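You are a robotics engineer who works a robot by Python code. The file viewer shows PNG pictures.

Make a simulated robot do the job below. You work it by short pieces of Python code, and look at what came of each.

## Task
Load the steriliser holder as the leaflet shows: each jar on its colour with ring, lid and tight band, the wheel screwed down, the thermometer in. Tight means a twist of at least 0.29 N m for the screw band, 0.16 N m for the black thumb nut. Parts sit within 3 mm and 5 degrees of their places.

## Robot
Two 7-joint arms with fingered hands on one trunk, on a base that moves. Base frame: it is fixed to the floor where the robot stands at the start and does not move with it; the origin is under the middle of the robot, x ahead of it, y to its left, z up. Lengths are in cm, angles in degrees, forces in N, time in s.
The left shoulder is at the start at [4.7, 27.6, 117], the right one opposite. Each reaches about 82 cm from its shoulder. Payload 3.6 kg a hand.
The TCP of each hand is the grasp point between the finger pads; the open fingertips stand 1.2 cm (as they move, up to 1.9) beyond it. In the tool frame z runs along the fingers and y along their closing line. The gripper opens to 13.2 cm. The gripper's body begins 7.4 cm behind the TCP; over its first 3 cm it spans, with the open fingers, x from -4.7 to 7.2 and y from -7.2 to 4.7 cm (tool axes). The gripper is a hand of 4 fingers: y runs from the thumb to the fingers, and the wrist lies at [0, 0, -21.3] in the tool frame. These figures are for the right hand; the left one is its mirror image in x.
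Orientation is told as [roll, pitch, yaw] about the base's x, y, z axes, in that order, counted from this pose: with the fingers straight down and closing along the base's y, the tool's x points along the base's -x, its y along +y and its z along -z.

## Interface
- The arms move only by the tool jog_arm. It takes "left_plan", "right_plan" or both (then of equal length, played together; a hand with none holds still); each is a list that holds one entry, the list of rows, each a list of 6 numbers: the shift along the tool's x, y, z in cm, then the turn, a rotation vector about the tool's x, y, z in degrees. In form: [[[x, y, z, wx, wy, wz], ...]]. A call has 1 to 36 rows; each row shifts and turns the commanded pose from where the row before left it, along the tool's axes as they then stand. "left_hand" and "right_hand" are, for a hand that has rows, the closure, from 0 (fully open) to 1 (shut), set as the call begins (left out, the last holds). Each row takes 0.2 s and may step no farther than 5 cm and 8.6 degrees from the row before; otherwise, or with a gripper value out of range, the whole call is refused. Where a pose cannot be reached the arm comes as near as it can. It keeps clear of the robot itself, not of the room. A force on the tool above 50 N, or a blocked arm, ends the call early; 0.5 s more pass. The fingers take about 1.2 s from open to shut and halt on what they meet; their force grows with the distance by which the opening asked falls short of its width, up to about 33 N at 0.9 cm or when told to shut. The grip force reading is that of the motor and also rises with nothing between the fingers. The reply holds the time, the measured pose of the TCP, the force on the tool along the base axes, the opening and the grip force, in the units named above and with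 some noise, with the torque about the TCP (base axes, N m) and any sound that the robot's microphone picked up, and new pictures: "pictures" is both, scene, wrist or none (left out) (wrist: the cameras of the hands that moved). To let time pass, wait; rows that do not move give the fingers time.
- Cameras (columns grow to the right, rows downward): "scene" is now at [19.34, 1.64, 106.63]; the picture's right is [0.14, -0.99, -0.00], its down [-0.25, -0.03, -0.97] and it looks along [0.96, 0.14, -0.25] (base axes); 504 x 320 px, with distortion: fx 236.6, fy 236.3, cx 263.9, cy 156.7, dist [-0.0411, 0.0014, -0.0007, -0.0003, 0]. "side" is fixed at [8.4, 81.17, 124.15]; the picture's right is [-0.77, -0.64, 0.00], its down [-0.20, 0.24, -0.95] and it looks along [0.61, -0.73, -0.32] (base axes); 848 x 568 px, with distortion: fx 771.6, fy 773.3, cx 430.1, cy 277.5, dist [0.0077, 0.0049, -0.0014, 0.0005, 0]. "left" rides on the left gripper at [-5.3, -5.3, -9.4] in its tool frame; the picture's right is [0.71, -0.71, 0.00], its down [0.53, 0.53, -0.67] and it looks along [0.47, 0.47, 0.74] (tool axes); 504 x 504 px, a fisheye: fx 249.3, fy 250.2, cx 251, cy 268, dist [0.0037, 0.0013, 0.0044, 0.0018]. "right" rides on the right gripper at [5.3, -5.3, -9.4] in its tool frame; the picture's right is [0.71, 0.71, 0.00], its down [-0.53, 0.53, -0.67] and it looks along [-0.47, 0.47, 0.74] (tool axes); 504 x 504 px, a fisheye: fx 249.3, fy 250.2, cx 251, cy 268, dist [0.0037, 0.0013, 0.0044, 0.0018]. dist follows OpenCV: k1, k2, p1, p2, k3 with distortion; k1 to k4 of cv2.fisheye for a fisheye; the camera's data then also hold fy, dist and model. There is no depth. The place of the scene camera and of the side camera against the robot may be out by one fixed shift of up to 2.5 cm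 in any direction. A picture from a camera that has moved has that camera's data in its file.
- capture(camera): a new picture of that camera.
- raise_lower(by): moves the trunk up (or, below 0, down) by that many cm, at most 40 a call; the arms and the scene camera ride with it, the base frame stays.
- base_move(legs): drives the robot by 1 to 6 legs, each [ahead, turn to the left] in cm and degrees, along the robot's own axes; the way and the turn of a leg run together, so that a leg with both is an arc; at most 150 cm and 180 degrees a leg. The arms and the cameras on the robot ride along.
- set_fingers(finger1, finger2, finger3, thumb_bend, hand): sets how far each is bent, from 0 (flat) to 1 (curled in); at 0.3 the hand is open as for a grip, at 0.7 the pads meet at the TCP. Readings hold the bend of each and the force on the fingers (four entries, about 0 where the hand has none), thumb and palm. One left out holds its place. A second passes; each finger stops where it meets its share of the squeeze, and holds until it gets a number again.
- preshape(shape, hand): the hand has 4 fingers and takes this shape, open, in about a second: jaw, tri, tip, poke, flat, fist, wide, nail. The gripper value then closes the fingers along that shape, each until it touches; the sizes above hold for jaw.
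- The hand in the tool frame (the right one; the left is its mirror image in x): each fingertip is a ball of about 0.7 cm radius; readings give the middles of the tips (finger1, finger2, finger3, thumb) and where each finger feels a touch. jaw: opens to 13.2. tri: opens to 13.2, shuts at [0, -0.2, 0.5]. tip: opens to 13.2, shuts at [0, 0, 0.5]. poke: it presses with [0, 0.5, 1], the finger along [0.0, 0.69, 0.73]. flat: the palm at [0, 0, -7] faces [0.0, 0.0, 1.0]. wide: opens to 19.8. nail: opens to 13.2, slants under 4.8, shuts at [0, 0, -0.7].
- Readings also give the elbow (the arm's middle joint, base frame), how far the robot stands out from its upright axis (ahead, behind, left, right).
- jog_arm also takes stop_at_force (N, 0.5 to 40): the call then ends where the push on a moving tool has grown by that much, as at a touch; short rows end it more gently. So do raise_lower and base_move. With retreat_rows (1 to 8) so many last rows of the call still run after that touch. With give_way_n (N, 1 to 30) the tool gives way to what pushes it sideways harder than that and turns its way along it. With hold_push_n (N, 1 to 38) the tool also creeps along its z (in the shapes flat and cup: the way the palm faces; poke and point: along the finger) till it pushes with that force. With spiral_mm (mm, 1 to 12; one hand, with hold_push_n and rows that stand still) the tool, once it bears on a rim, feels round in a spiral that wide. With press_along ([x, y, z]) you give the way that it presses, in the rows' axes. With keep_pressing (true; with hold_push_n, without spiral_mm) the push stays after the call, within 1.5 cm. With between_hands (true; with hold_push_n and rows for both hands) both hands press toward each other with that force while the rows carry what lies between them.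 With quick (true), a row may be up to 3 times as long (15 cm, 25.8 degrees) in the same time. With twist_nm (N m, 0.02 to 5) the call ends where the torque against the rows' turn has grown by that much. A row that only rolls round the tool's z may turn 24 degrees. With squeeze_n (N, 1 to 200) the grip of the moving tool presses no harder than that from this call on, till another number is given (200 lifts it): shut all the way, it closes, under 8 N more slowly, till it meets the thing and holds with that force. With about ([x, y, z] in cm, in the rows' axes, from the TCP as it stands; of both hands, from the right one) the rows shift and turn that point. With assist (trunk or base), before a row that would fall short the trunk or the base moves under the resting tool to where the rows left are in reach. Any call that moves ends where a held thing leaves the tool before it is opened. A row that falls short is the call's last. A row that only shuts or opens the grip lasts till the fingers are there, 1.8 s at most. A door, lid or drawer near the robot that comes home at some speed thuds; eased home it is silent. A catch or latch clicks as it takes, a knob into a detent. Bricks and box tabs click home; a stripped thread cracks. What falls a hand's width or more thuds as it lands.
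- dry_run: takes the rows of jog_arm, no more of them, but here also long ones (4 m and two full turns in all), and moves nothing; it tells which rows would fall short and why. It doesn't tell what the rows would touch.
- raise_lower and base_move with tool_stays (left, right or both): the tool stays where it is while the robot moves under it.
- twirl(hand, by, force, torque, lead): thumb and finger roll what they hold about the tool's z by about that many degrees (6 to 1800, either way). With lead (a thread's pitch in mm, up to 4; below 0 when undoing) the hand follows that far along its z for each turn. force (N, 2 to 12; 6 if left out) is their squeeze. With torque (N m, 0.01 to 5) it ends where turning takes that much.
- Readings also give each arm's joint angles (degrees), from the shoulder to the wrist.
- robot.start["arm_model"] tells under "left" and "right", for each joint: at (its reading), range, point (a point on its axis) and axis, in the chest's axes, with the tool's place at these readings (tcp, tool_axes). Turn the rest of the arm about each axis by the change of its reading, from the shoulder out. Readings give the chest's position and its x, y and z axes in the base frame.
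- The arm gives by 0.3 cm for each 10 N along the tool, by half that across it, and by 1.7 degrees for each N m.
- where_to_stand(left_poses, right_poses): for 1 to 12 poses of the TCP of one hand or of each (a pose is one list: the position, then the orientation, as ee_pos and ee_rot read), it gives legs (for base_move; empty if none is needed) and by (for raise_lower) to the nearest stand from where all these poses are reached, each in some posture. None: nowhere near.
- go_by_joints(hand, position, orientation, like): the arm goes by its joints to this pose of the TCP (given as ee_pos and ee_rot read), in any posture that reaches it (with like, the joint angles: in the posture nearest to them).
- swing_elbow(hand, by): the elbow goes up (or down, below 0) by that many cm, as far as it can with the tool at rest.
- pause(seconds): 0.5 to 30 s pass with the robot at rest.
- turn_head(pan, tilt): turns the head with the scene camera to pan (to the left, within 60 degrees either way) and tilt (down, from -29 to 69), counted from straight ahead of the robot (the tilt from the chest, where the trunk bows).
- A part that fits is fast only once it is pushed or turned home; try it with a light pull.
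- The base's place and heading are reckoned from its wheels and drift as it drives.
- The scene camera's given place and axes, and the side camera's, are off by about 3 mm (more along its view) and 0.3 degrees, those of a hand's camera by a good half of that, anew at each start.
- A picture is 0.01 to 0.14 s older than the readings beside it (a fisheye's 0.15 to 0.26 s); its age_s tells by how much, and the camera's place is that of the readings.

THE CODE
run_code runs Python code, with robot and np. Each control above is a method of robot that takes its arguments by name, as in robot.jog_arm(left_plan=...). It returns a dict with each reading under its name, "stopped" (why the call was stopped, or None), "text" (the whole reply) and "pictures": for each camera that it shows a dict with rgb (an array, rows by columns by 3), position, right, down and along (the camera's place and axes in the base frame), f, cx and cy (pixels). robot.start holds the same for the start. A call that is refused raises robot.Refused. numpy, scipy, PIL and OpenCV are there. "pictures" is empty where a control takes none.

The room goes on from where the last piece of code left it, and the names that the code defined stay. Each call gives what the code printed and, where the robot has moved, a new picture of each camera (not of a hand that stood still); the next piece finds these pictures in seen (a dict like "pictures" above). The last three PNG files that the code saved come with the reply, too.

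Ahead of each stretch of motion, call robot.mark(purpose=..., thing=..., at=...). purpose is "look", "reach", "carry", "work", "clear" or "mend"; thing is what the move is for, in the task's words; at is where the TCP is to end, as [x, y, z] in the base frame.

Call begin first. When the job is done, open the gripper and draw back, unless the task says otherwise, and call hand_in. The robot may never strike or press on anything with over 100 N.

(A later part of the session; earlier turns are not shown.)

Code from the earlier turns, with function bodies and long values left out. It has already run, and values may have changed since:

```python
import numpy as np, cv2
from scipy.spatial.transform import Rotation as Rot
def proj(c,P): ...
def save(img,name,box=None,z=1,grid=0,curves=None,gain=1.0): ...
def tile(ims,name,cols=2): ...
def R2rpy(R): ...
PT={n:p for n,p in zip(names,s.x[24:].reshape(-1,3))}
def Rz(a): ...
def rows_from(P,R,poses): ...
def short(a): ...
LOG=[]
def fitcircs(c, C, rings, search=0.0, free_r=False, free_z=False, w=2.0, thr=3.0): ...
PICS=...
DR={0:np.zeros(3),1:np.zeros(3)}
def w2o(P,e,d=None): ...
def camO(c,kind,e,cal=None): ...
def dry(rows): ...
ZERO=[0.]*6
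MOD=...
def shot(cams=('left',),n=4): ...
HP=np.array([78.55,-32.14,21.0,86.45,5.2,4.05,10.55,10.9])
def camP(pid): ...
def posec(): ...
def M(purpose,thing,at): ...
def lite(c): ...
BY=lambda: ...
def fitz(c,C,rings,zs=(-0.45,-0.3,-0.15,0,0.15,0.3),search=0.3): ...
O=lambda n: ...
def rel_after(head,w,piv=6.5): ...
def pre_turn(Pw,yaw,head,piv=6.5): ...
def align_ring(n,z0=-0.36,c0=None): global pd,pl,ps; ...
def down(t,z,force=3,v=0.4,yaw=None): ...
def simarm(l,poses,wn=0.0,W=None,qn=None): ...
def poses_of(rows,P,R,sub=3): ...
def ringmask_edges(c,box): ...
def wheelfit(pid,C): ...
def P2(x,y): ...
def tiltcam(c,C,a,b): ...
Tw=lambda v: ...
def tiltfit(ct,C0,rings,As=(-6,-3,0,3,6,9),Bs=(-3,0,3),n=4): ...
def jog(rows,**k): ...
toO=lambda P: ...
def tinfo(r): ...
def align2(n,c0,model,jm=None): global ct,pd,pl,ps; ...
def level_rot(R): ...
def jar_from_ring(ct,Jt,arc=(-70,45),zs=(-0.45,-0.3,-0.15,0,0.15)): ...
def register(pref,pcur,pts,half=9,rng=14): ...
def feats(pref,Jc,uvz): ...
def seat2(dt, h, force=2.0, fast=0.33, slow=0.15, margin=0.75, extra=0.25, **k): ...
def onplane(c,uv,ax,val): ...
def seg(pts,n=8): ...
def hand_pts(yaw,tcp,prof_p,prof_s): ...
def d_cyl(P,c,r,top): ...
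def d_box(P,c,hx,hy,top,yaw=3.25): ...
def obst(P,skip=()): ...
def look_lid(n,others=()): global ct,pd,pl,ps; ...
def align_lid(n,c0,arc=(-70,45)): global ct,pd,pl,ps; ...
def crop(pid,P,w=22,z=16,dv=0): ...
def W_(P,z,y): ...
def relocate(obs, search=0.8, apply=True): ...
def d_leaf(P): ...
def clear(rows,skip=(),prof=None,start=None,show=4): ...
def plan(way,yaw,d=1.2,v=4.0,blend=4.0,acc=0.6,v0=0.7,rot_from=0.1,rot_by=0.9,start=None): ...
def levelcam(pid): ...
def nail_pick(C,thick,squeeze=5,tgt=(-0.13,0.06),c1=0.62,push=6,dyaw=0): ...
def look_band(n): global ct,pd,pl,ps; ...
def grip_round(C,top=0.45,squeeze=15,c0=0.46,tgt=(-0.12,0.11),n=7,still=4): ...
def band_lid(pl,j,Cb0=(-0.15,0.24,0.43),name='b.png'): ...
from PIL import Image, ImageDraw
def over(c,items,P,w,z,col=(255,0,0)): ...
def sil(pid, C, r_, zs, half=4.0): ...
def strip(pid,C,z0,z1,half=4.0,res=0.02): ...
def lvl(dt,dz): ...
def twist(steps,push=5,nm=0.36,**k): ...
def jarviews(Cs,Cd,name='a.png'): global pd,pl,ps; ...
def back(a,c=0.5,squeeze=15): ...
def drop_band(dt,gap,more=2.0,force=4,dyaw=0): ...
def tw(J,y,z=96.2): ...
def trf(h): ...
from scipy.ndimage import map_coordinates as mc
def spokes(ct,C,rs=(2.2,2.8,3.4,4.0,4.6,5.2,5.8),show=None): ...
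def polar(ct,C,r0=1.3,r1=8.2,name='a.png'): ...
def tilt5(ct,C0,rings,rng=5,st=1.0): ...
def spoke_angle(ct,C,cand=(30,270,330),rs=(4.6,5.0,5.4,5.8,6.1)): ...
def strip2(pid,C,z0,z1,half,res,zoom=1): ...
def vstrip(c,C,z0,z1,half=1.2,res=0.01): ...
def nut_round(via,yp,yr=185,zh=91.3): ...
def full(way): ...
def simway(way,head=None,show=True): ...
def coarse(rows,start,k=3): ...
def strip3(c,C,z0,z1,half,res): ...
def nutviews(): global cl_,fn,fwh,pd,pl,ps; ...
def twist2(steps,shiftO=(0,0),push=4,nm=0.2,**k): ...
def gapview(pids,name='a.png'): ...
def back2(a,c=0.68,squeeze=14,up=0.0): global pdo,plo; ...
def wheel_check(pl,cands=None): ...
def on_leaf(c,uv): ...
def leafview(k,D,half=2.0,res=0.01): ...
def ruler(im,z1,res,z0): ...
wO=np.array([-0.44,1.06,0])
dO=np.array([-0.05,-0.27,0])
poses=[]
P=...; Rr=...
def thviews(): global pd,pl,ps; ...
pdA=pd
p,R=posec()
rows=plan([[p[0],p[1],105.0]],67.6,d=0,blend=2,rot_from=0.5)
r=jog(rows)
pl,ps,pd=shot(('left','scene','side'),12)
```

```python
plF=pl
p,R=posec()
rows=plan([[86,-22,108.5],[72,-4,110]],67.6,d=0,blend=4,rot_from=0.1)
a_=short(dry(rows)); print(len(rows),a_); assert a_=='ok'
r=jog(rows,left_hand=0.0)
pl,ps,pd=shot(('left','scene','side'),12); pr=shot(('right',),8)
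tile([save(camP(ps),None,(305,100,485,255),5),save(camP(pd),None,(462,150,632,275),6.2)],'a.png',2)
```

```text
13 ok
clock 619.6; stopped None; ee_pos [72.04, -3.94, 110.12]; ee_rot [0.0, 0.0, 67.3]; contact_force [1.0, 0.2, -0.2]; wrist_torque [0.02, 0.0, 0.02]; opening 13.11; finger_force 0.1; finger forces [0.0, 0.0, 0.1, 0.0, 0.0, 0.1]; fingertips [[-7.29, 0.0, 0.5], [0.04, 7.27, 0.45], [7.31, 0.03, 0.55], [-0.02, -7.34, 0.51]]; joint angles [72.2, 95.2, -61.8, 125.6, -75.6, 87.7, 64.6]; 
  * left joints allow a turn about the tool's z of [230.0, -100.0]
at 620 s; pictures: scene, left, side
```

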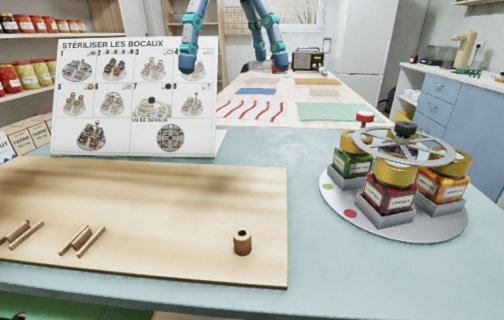

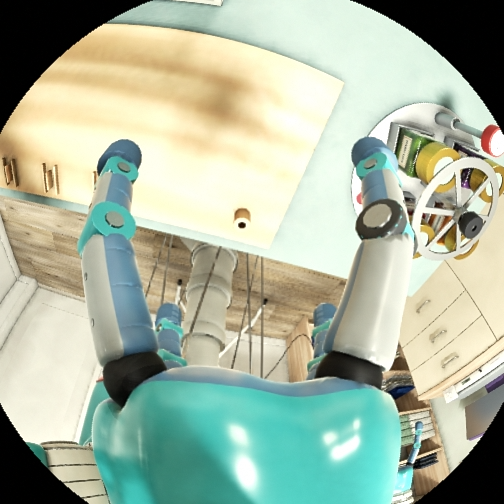

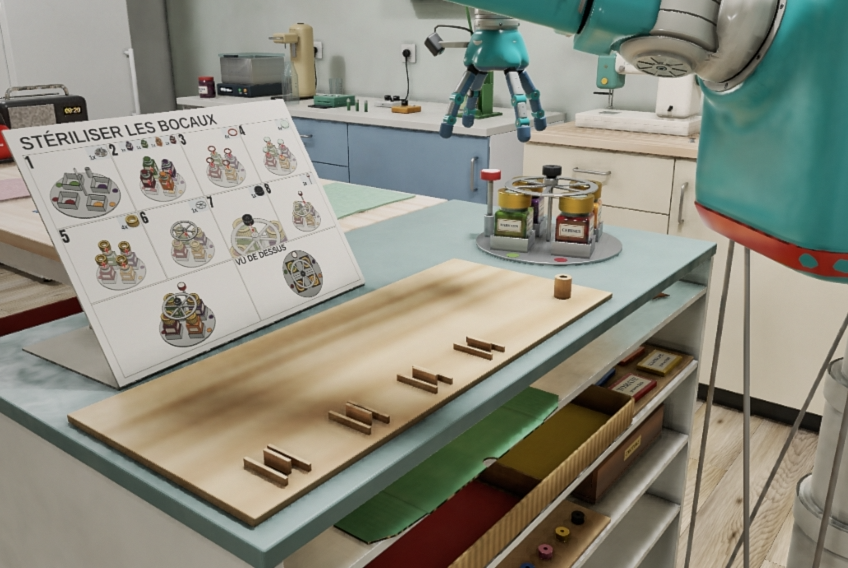

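```python
def top(pid,j,z,half=4.6,res=0.02):
    c=camO(*PICS[pid]); e=PICS[pid][2]; C=w2o(PT[j],e); hy=HP[2]-DR[e][2]; s=np.arange(-half,half,res)
    ux=Rz(hy)@np.array([1.,0,0]); uy=Rz(hy)@np.array([0,1.,0])
    P=np.r_[C[:2],z]+s[::-1][:,None,None]*ux+s[::-1][None,:,None]*uy; U=proj(c,P.reshape(-1,3)).reshape(len(s),len(s),2)
    im=np.stack([mc(c['rgb'][...,k].astype(float),[U[...,1],U[...,0]],order=3) for k in range(3)],2)
    im=Image.fromarray(np.clip(im,0,255).astype(np.uint8)); d=ImageDraw.Draw(im)
    for x in range(0,len(s),25):
        for y_ in range(0,len(s),25): d.point((x,y_),fill=(255,0,255))
    d.text((3,3),pid+' '+j,fill=(255,0,0)); return im
print([k for k in PICS if k.startswith('left')][-45:])
tile([top(plF,'Jg',91),top(plF,'Jp',91),top('left136','Jg',91) if 'left136' in PICS else top(plF,'Jg',89),top('left128','Jo',91),top('left128','Jr',91),top(ps,'Jr',91),top(ps,'Jo',91),top(ps,'Jg',91)],'a.png',4)
tile([save(camP(ps),None,(305,100,485,255),5),save(camP(pd),None,(462,150,632,275),5.8)],'b.png',2)
```

```text
['left113', 'left114', 'left115', 'left116', 'left117', 'left118', 'left119', 'left120', 'left121', 'left122', 'left123', 'left124', 'left125', 'left126', 'left127', 'left128', 'left129', 'left130', 'left131', 'left132', 'left133', 'left134', 'left135', 'left137', 'left138', 'left139', 'left140', 'left141', 'left142', 'left143', 'left144', 'left145', 'left146', 'left148', 'left149', 'left150', 'left151', 'left152', 'left153', 'left154', 'left155', 'left156', 'left157', 'left159', 'left160']
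at 620 s; pictures: a.png, b.png
```

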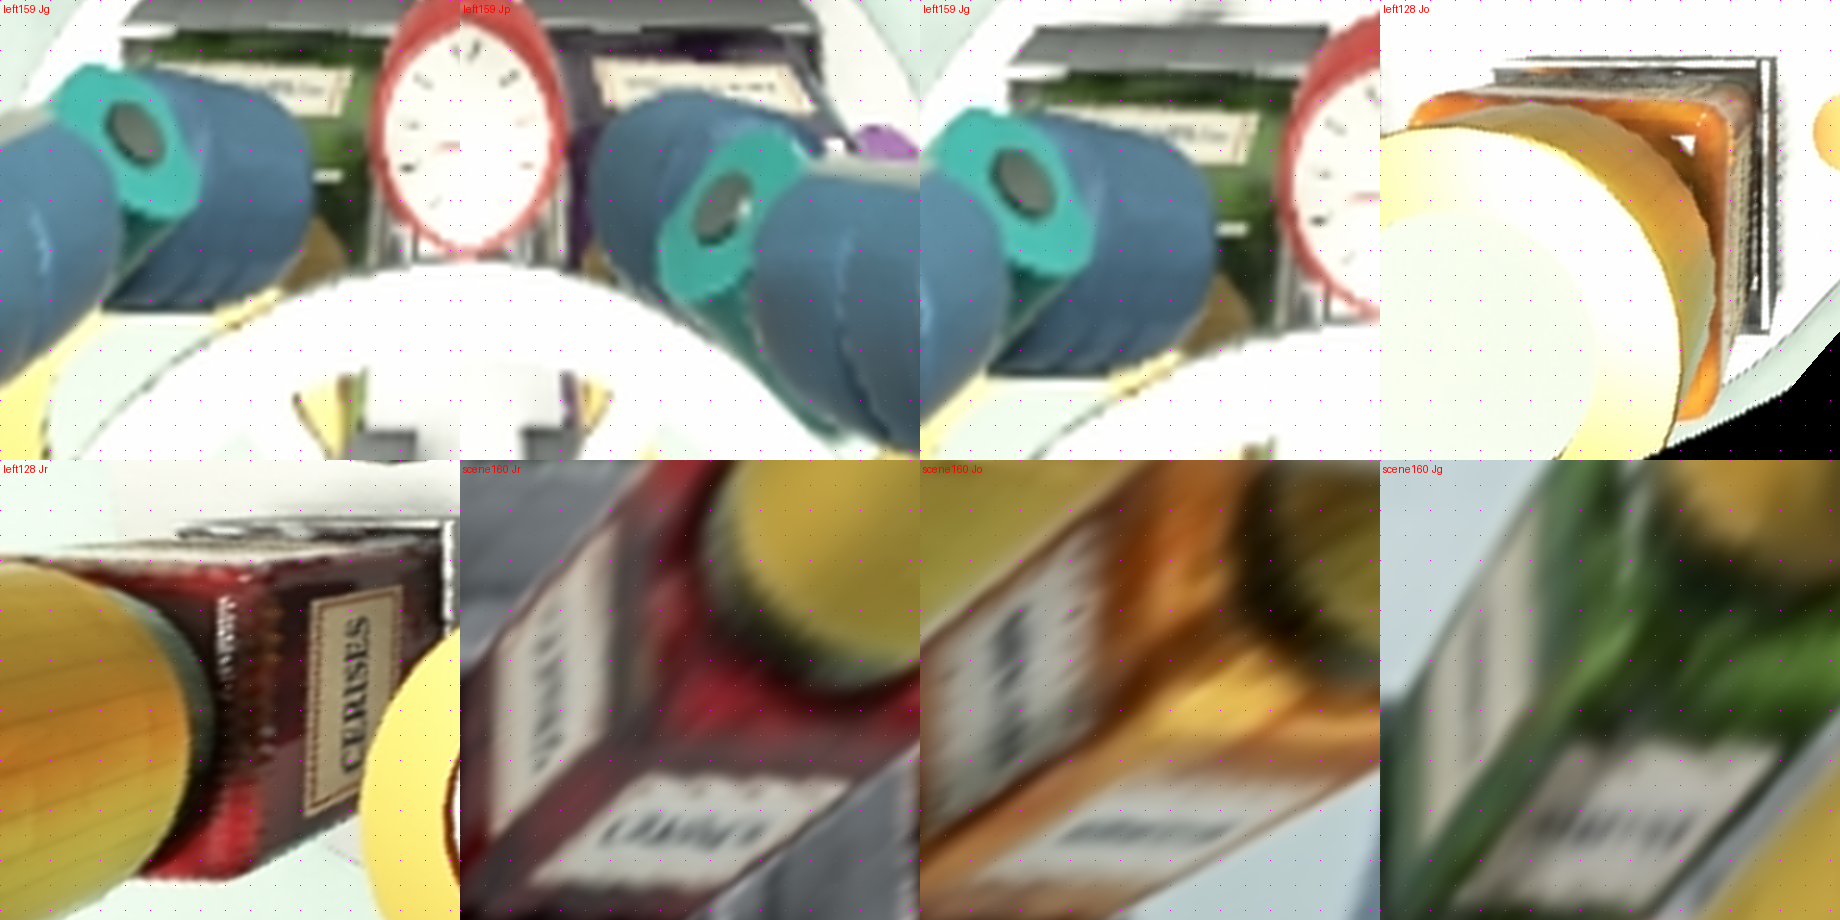

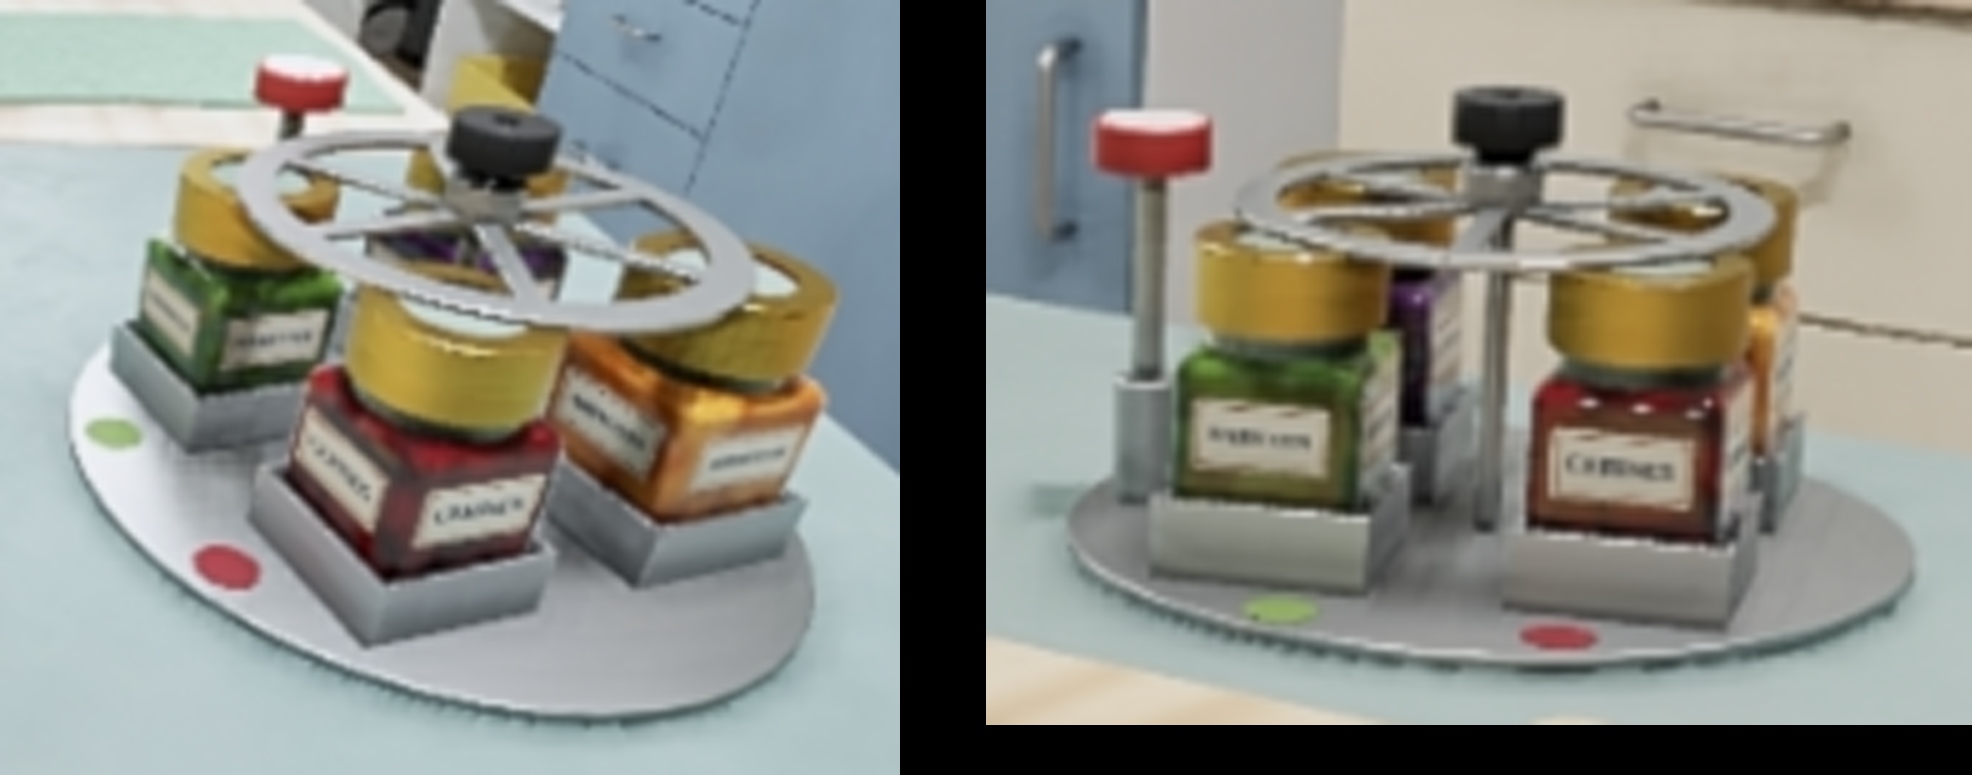

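```python
tile([top('left127','Jg',91),top('left125','Jg',91),top('left121','Jg',91),top('left156','Jp',91)],'a.png',4)
gapview(['side139',pd],'b.png')
first=[k for k in PICS if k.startswith('side')][0]
for n in ('dg','dr'):
    a_=fitcircs(camP(first),PT[n],MOD['dot'],search=0.5); b_=fitcircs(camP(pd),PT[n],MOD['dot'],search=0.5); print(n,first,'->',pd,np.round(b_['C']-a_['C'],2),'%.2f %.2f'%(a_['inl'],b_['inl']))
A=camP(first)['rgb'].astype(float); B=camP(pd)['rgb'].astype(float)
tile([Image.fromarray(A.astype(np.uint8)),Image.fromarray(np.clip(np.abs(A-B)*3,0,255).astype(np.uint8))],'c.png',2)
print([(l['clock'],k,l[k]) for l in LOG for k in l if 'sound' in k.lower() or 'microphone' in k.lower() or 'heard' in k.lower()])
print('largest force read',max(np.linalg.norm(l['left_contact_force']) for l in LOG if 'left_contact_force' in l))
```

```text
dg side0 -> side160 [-0.14  0.3   0.  ] 0.72 0.62
dr side0 -> side160 [-0.47 -0.1   0.  ] 0.51 1.00
[(196.5, 'heard', 'thud')]
largest force read 26.268993128782075
at 620 s; pictures: a.png, b.png, c.png
```

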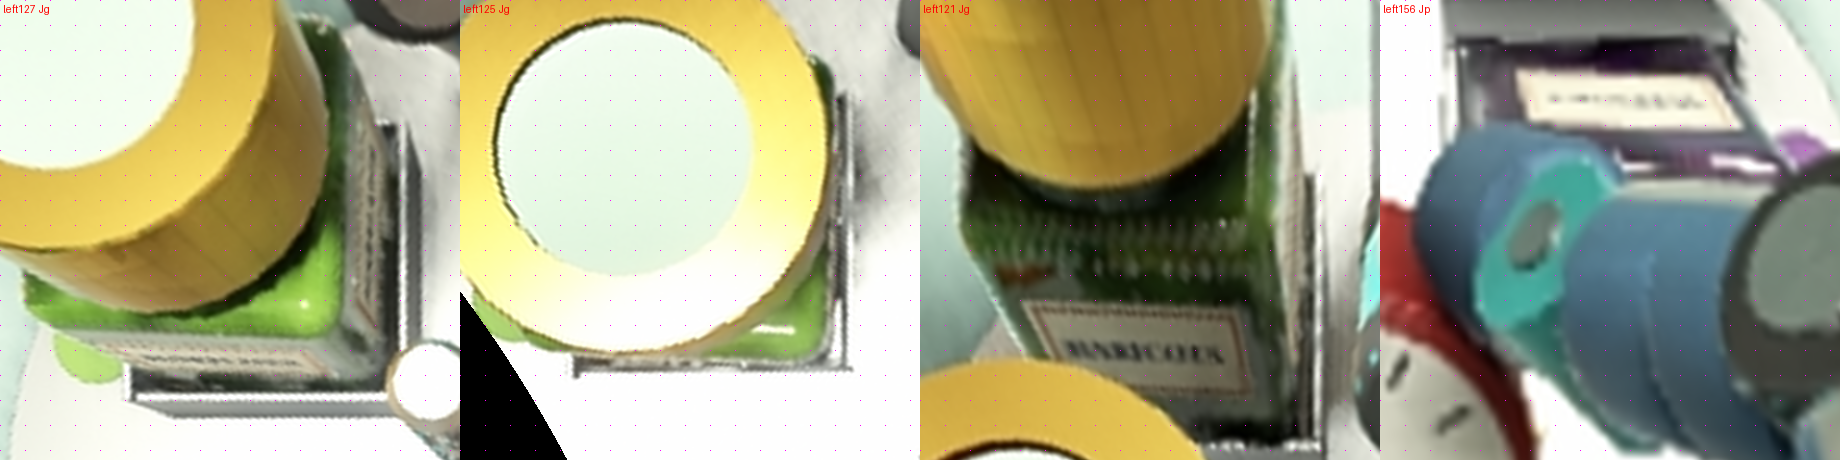

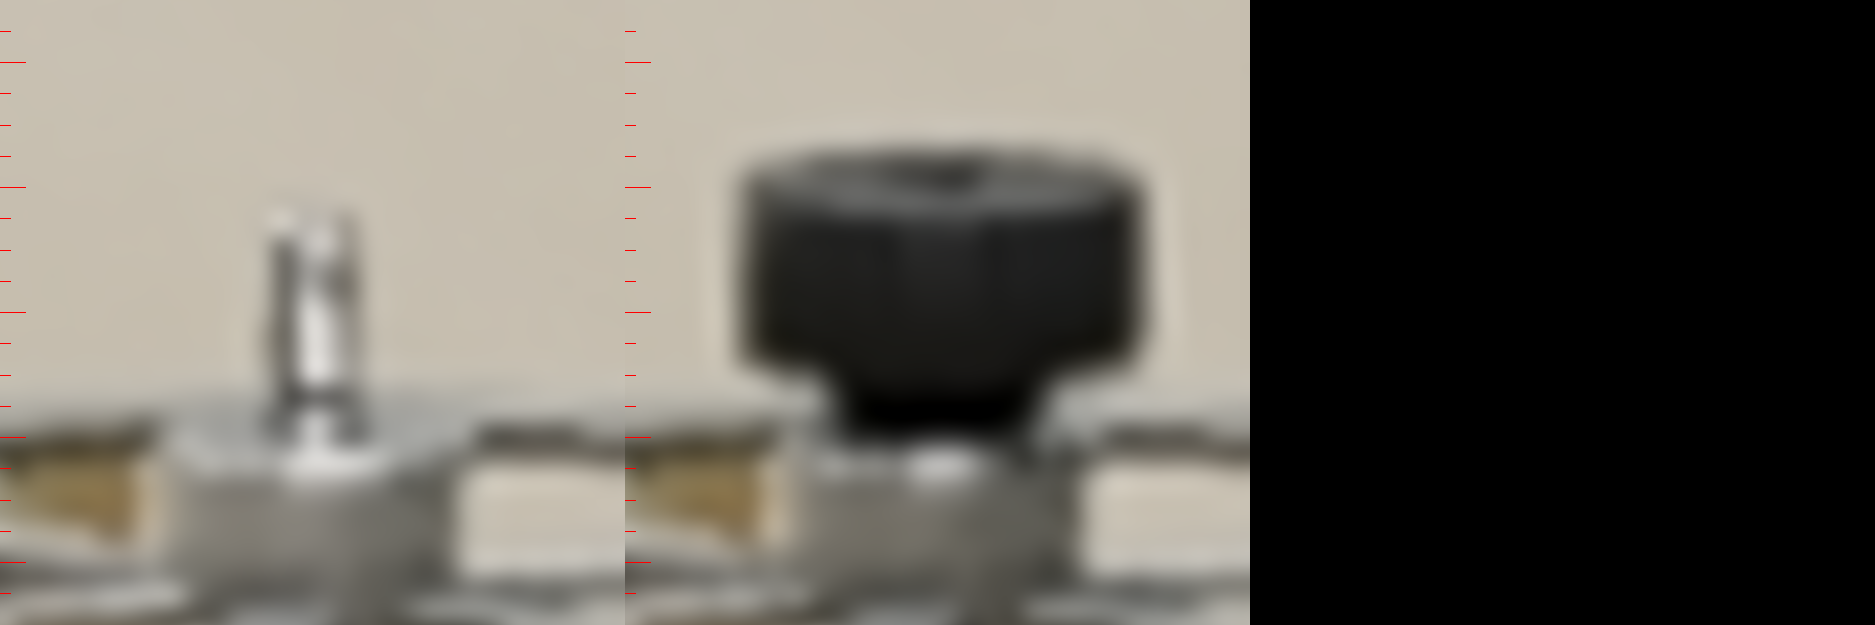

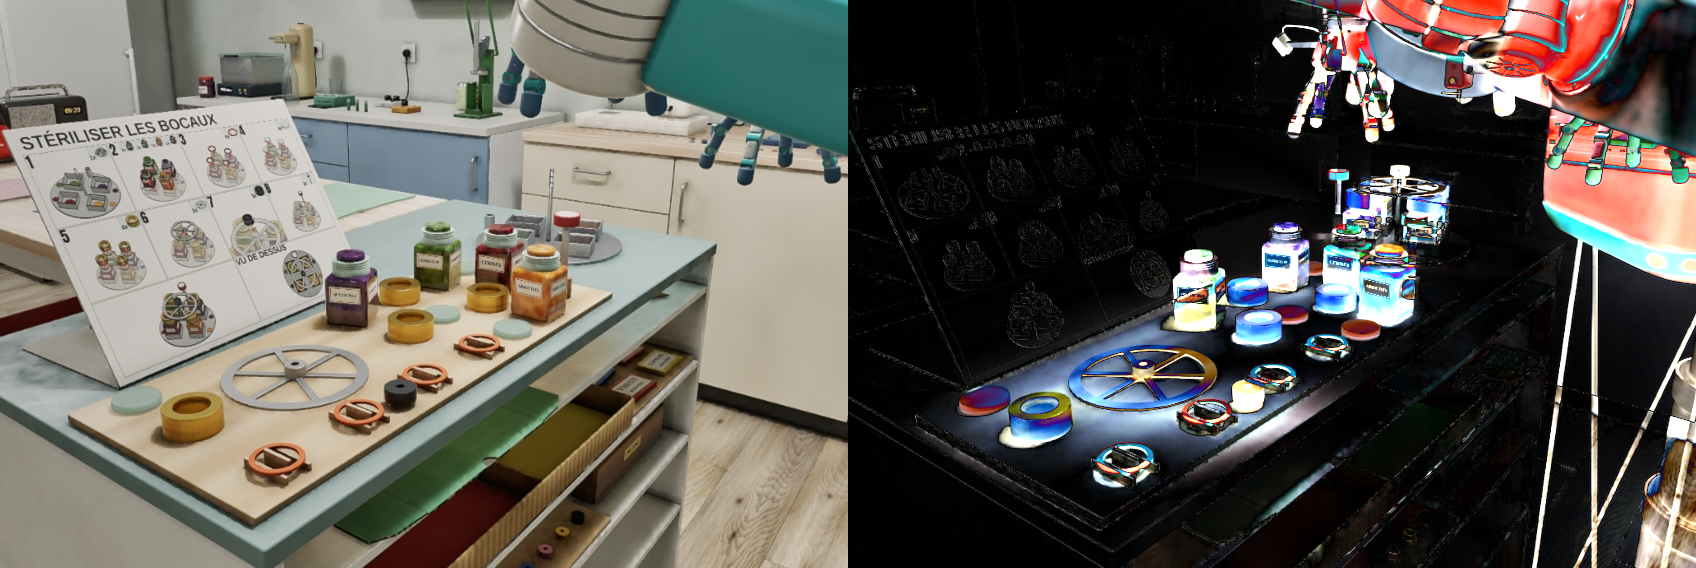

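Request:
hand_in()

```text
Handed in.
```

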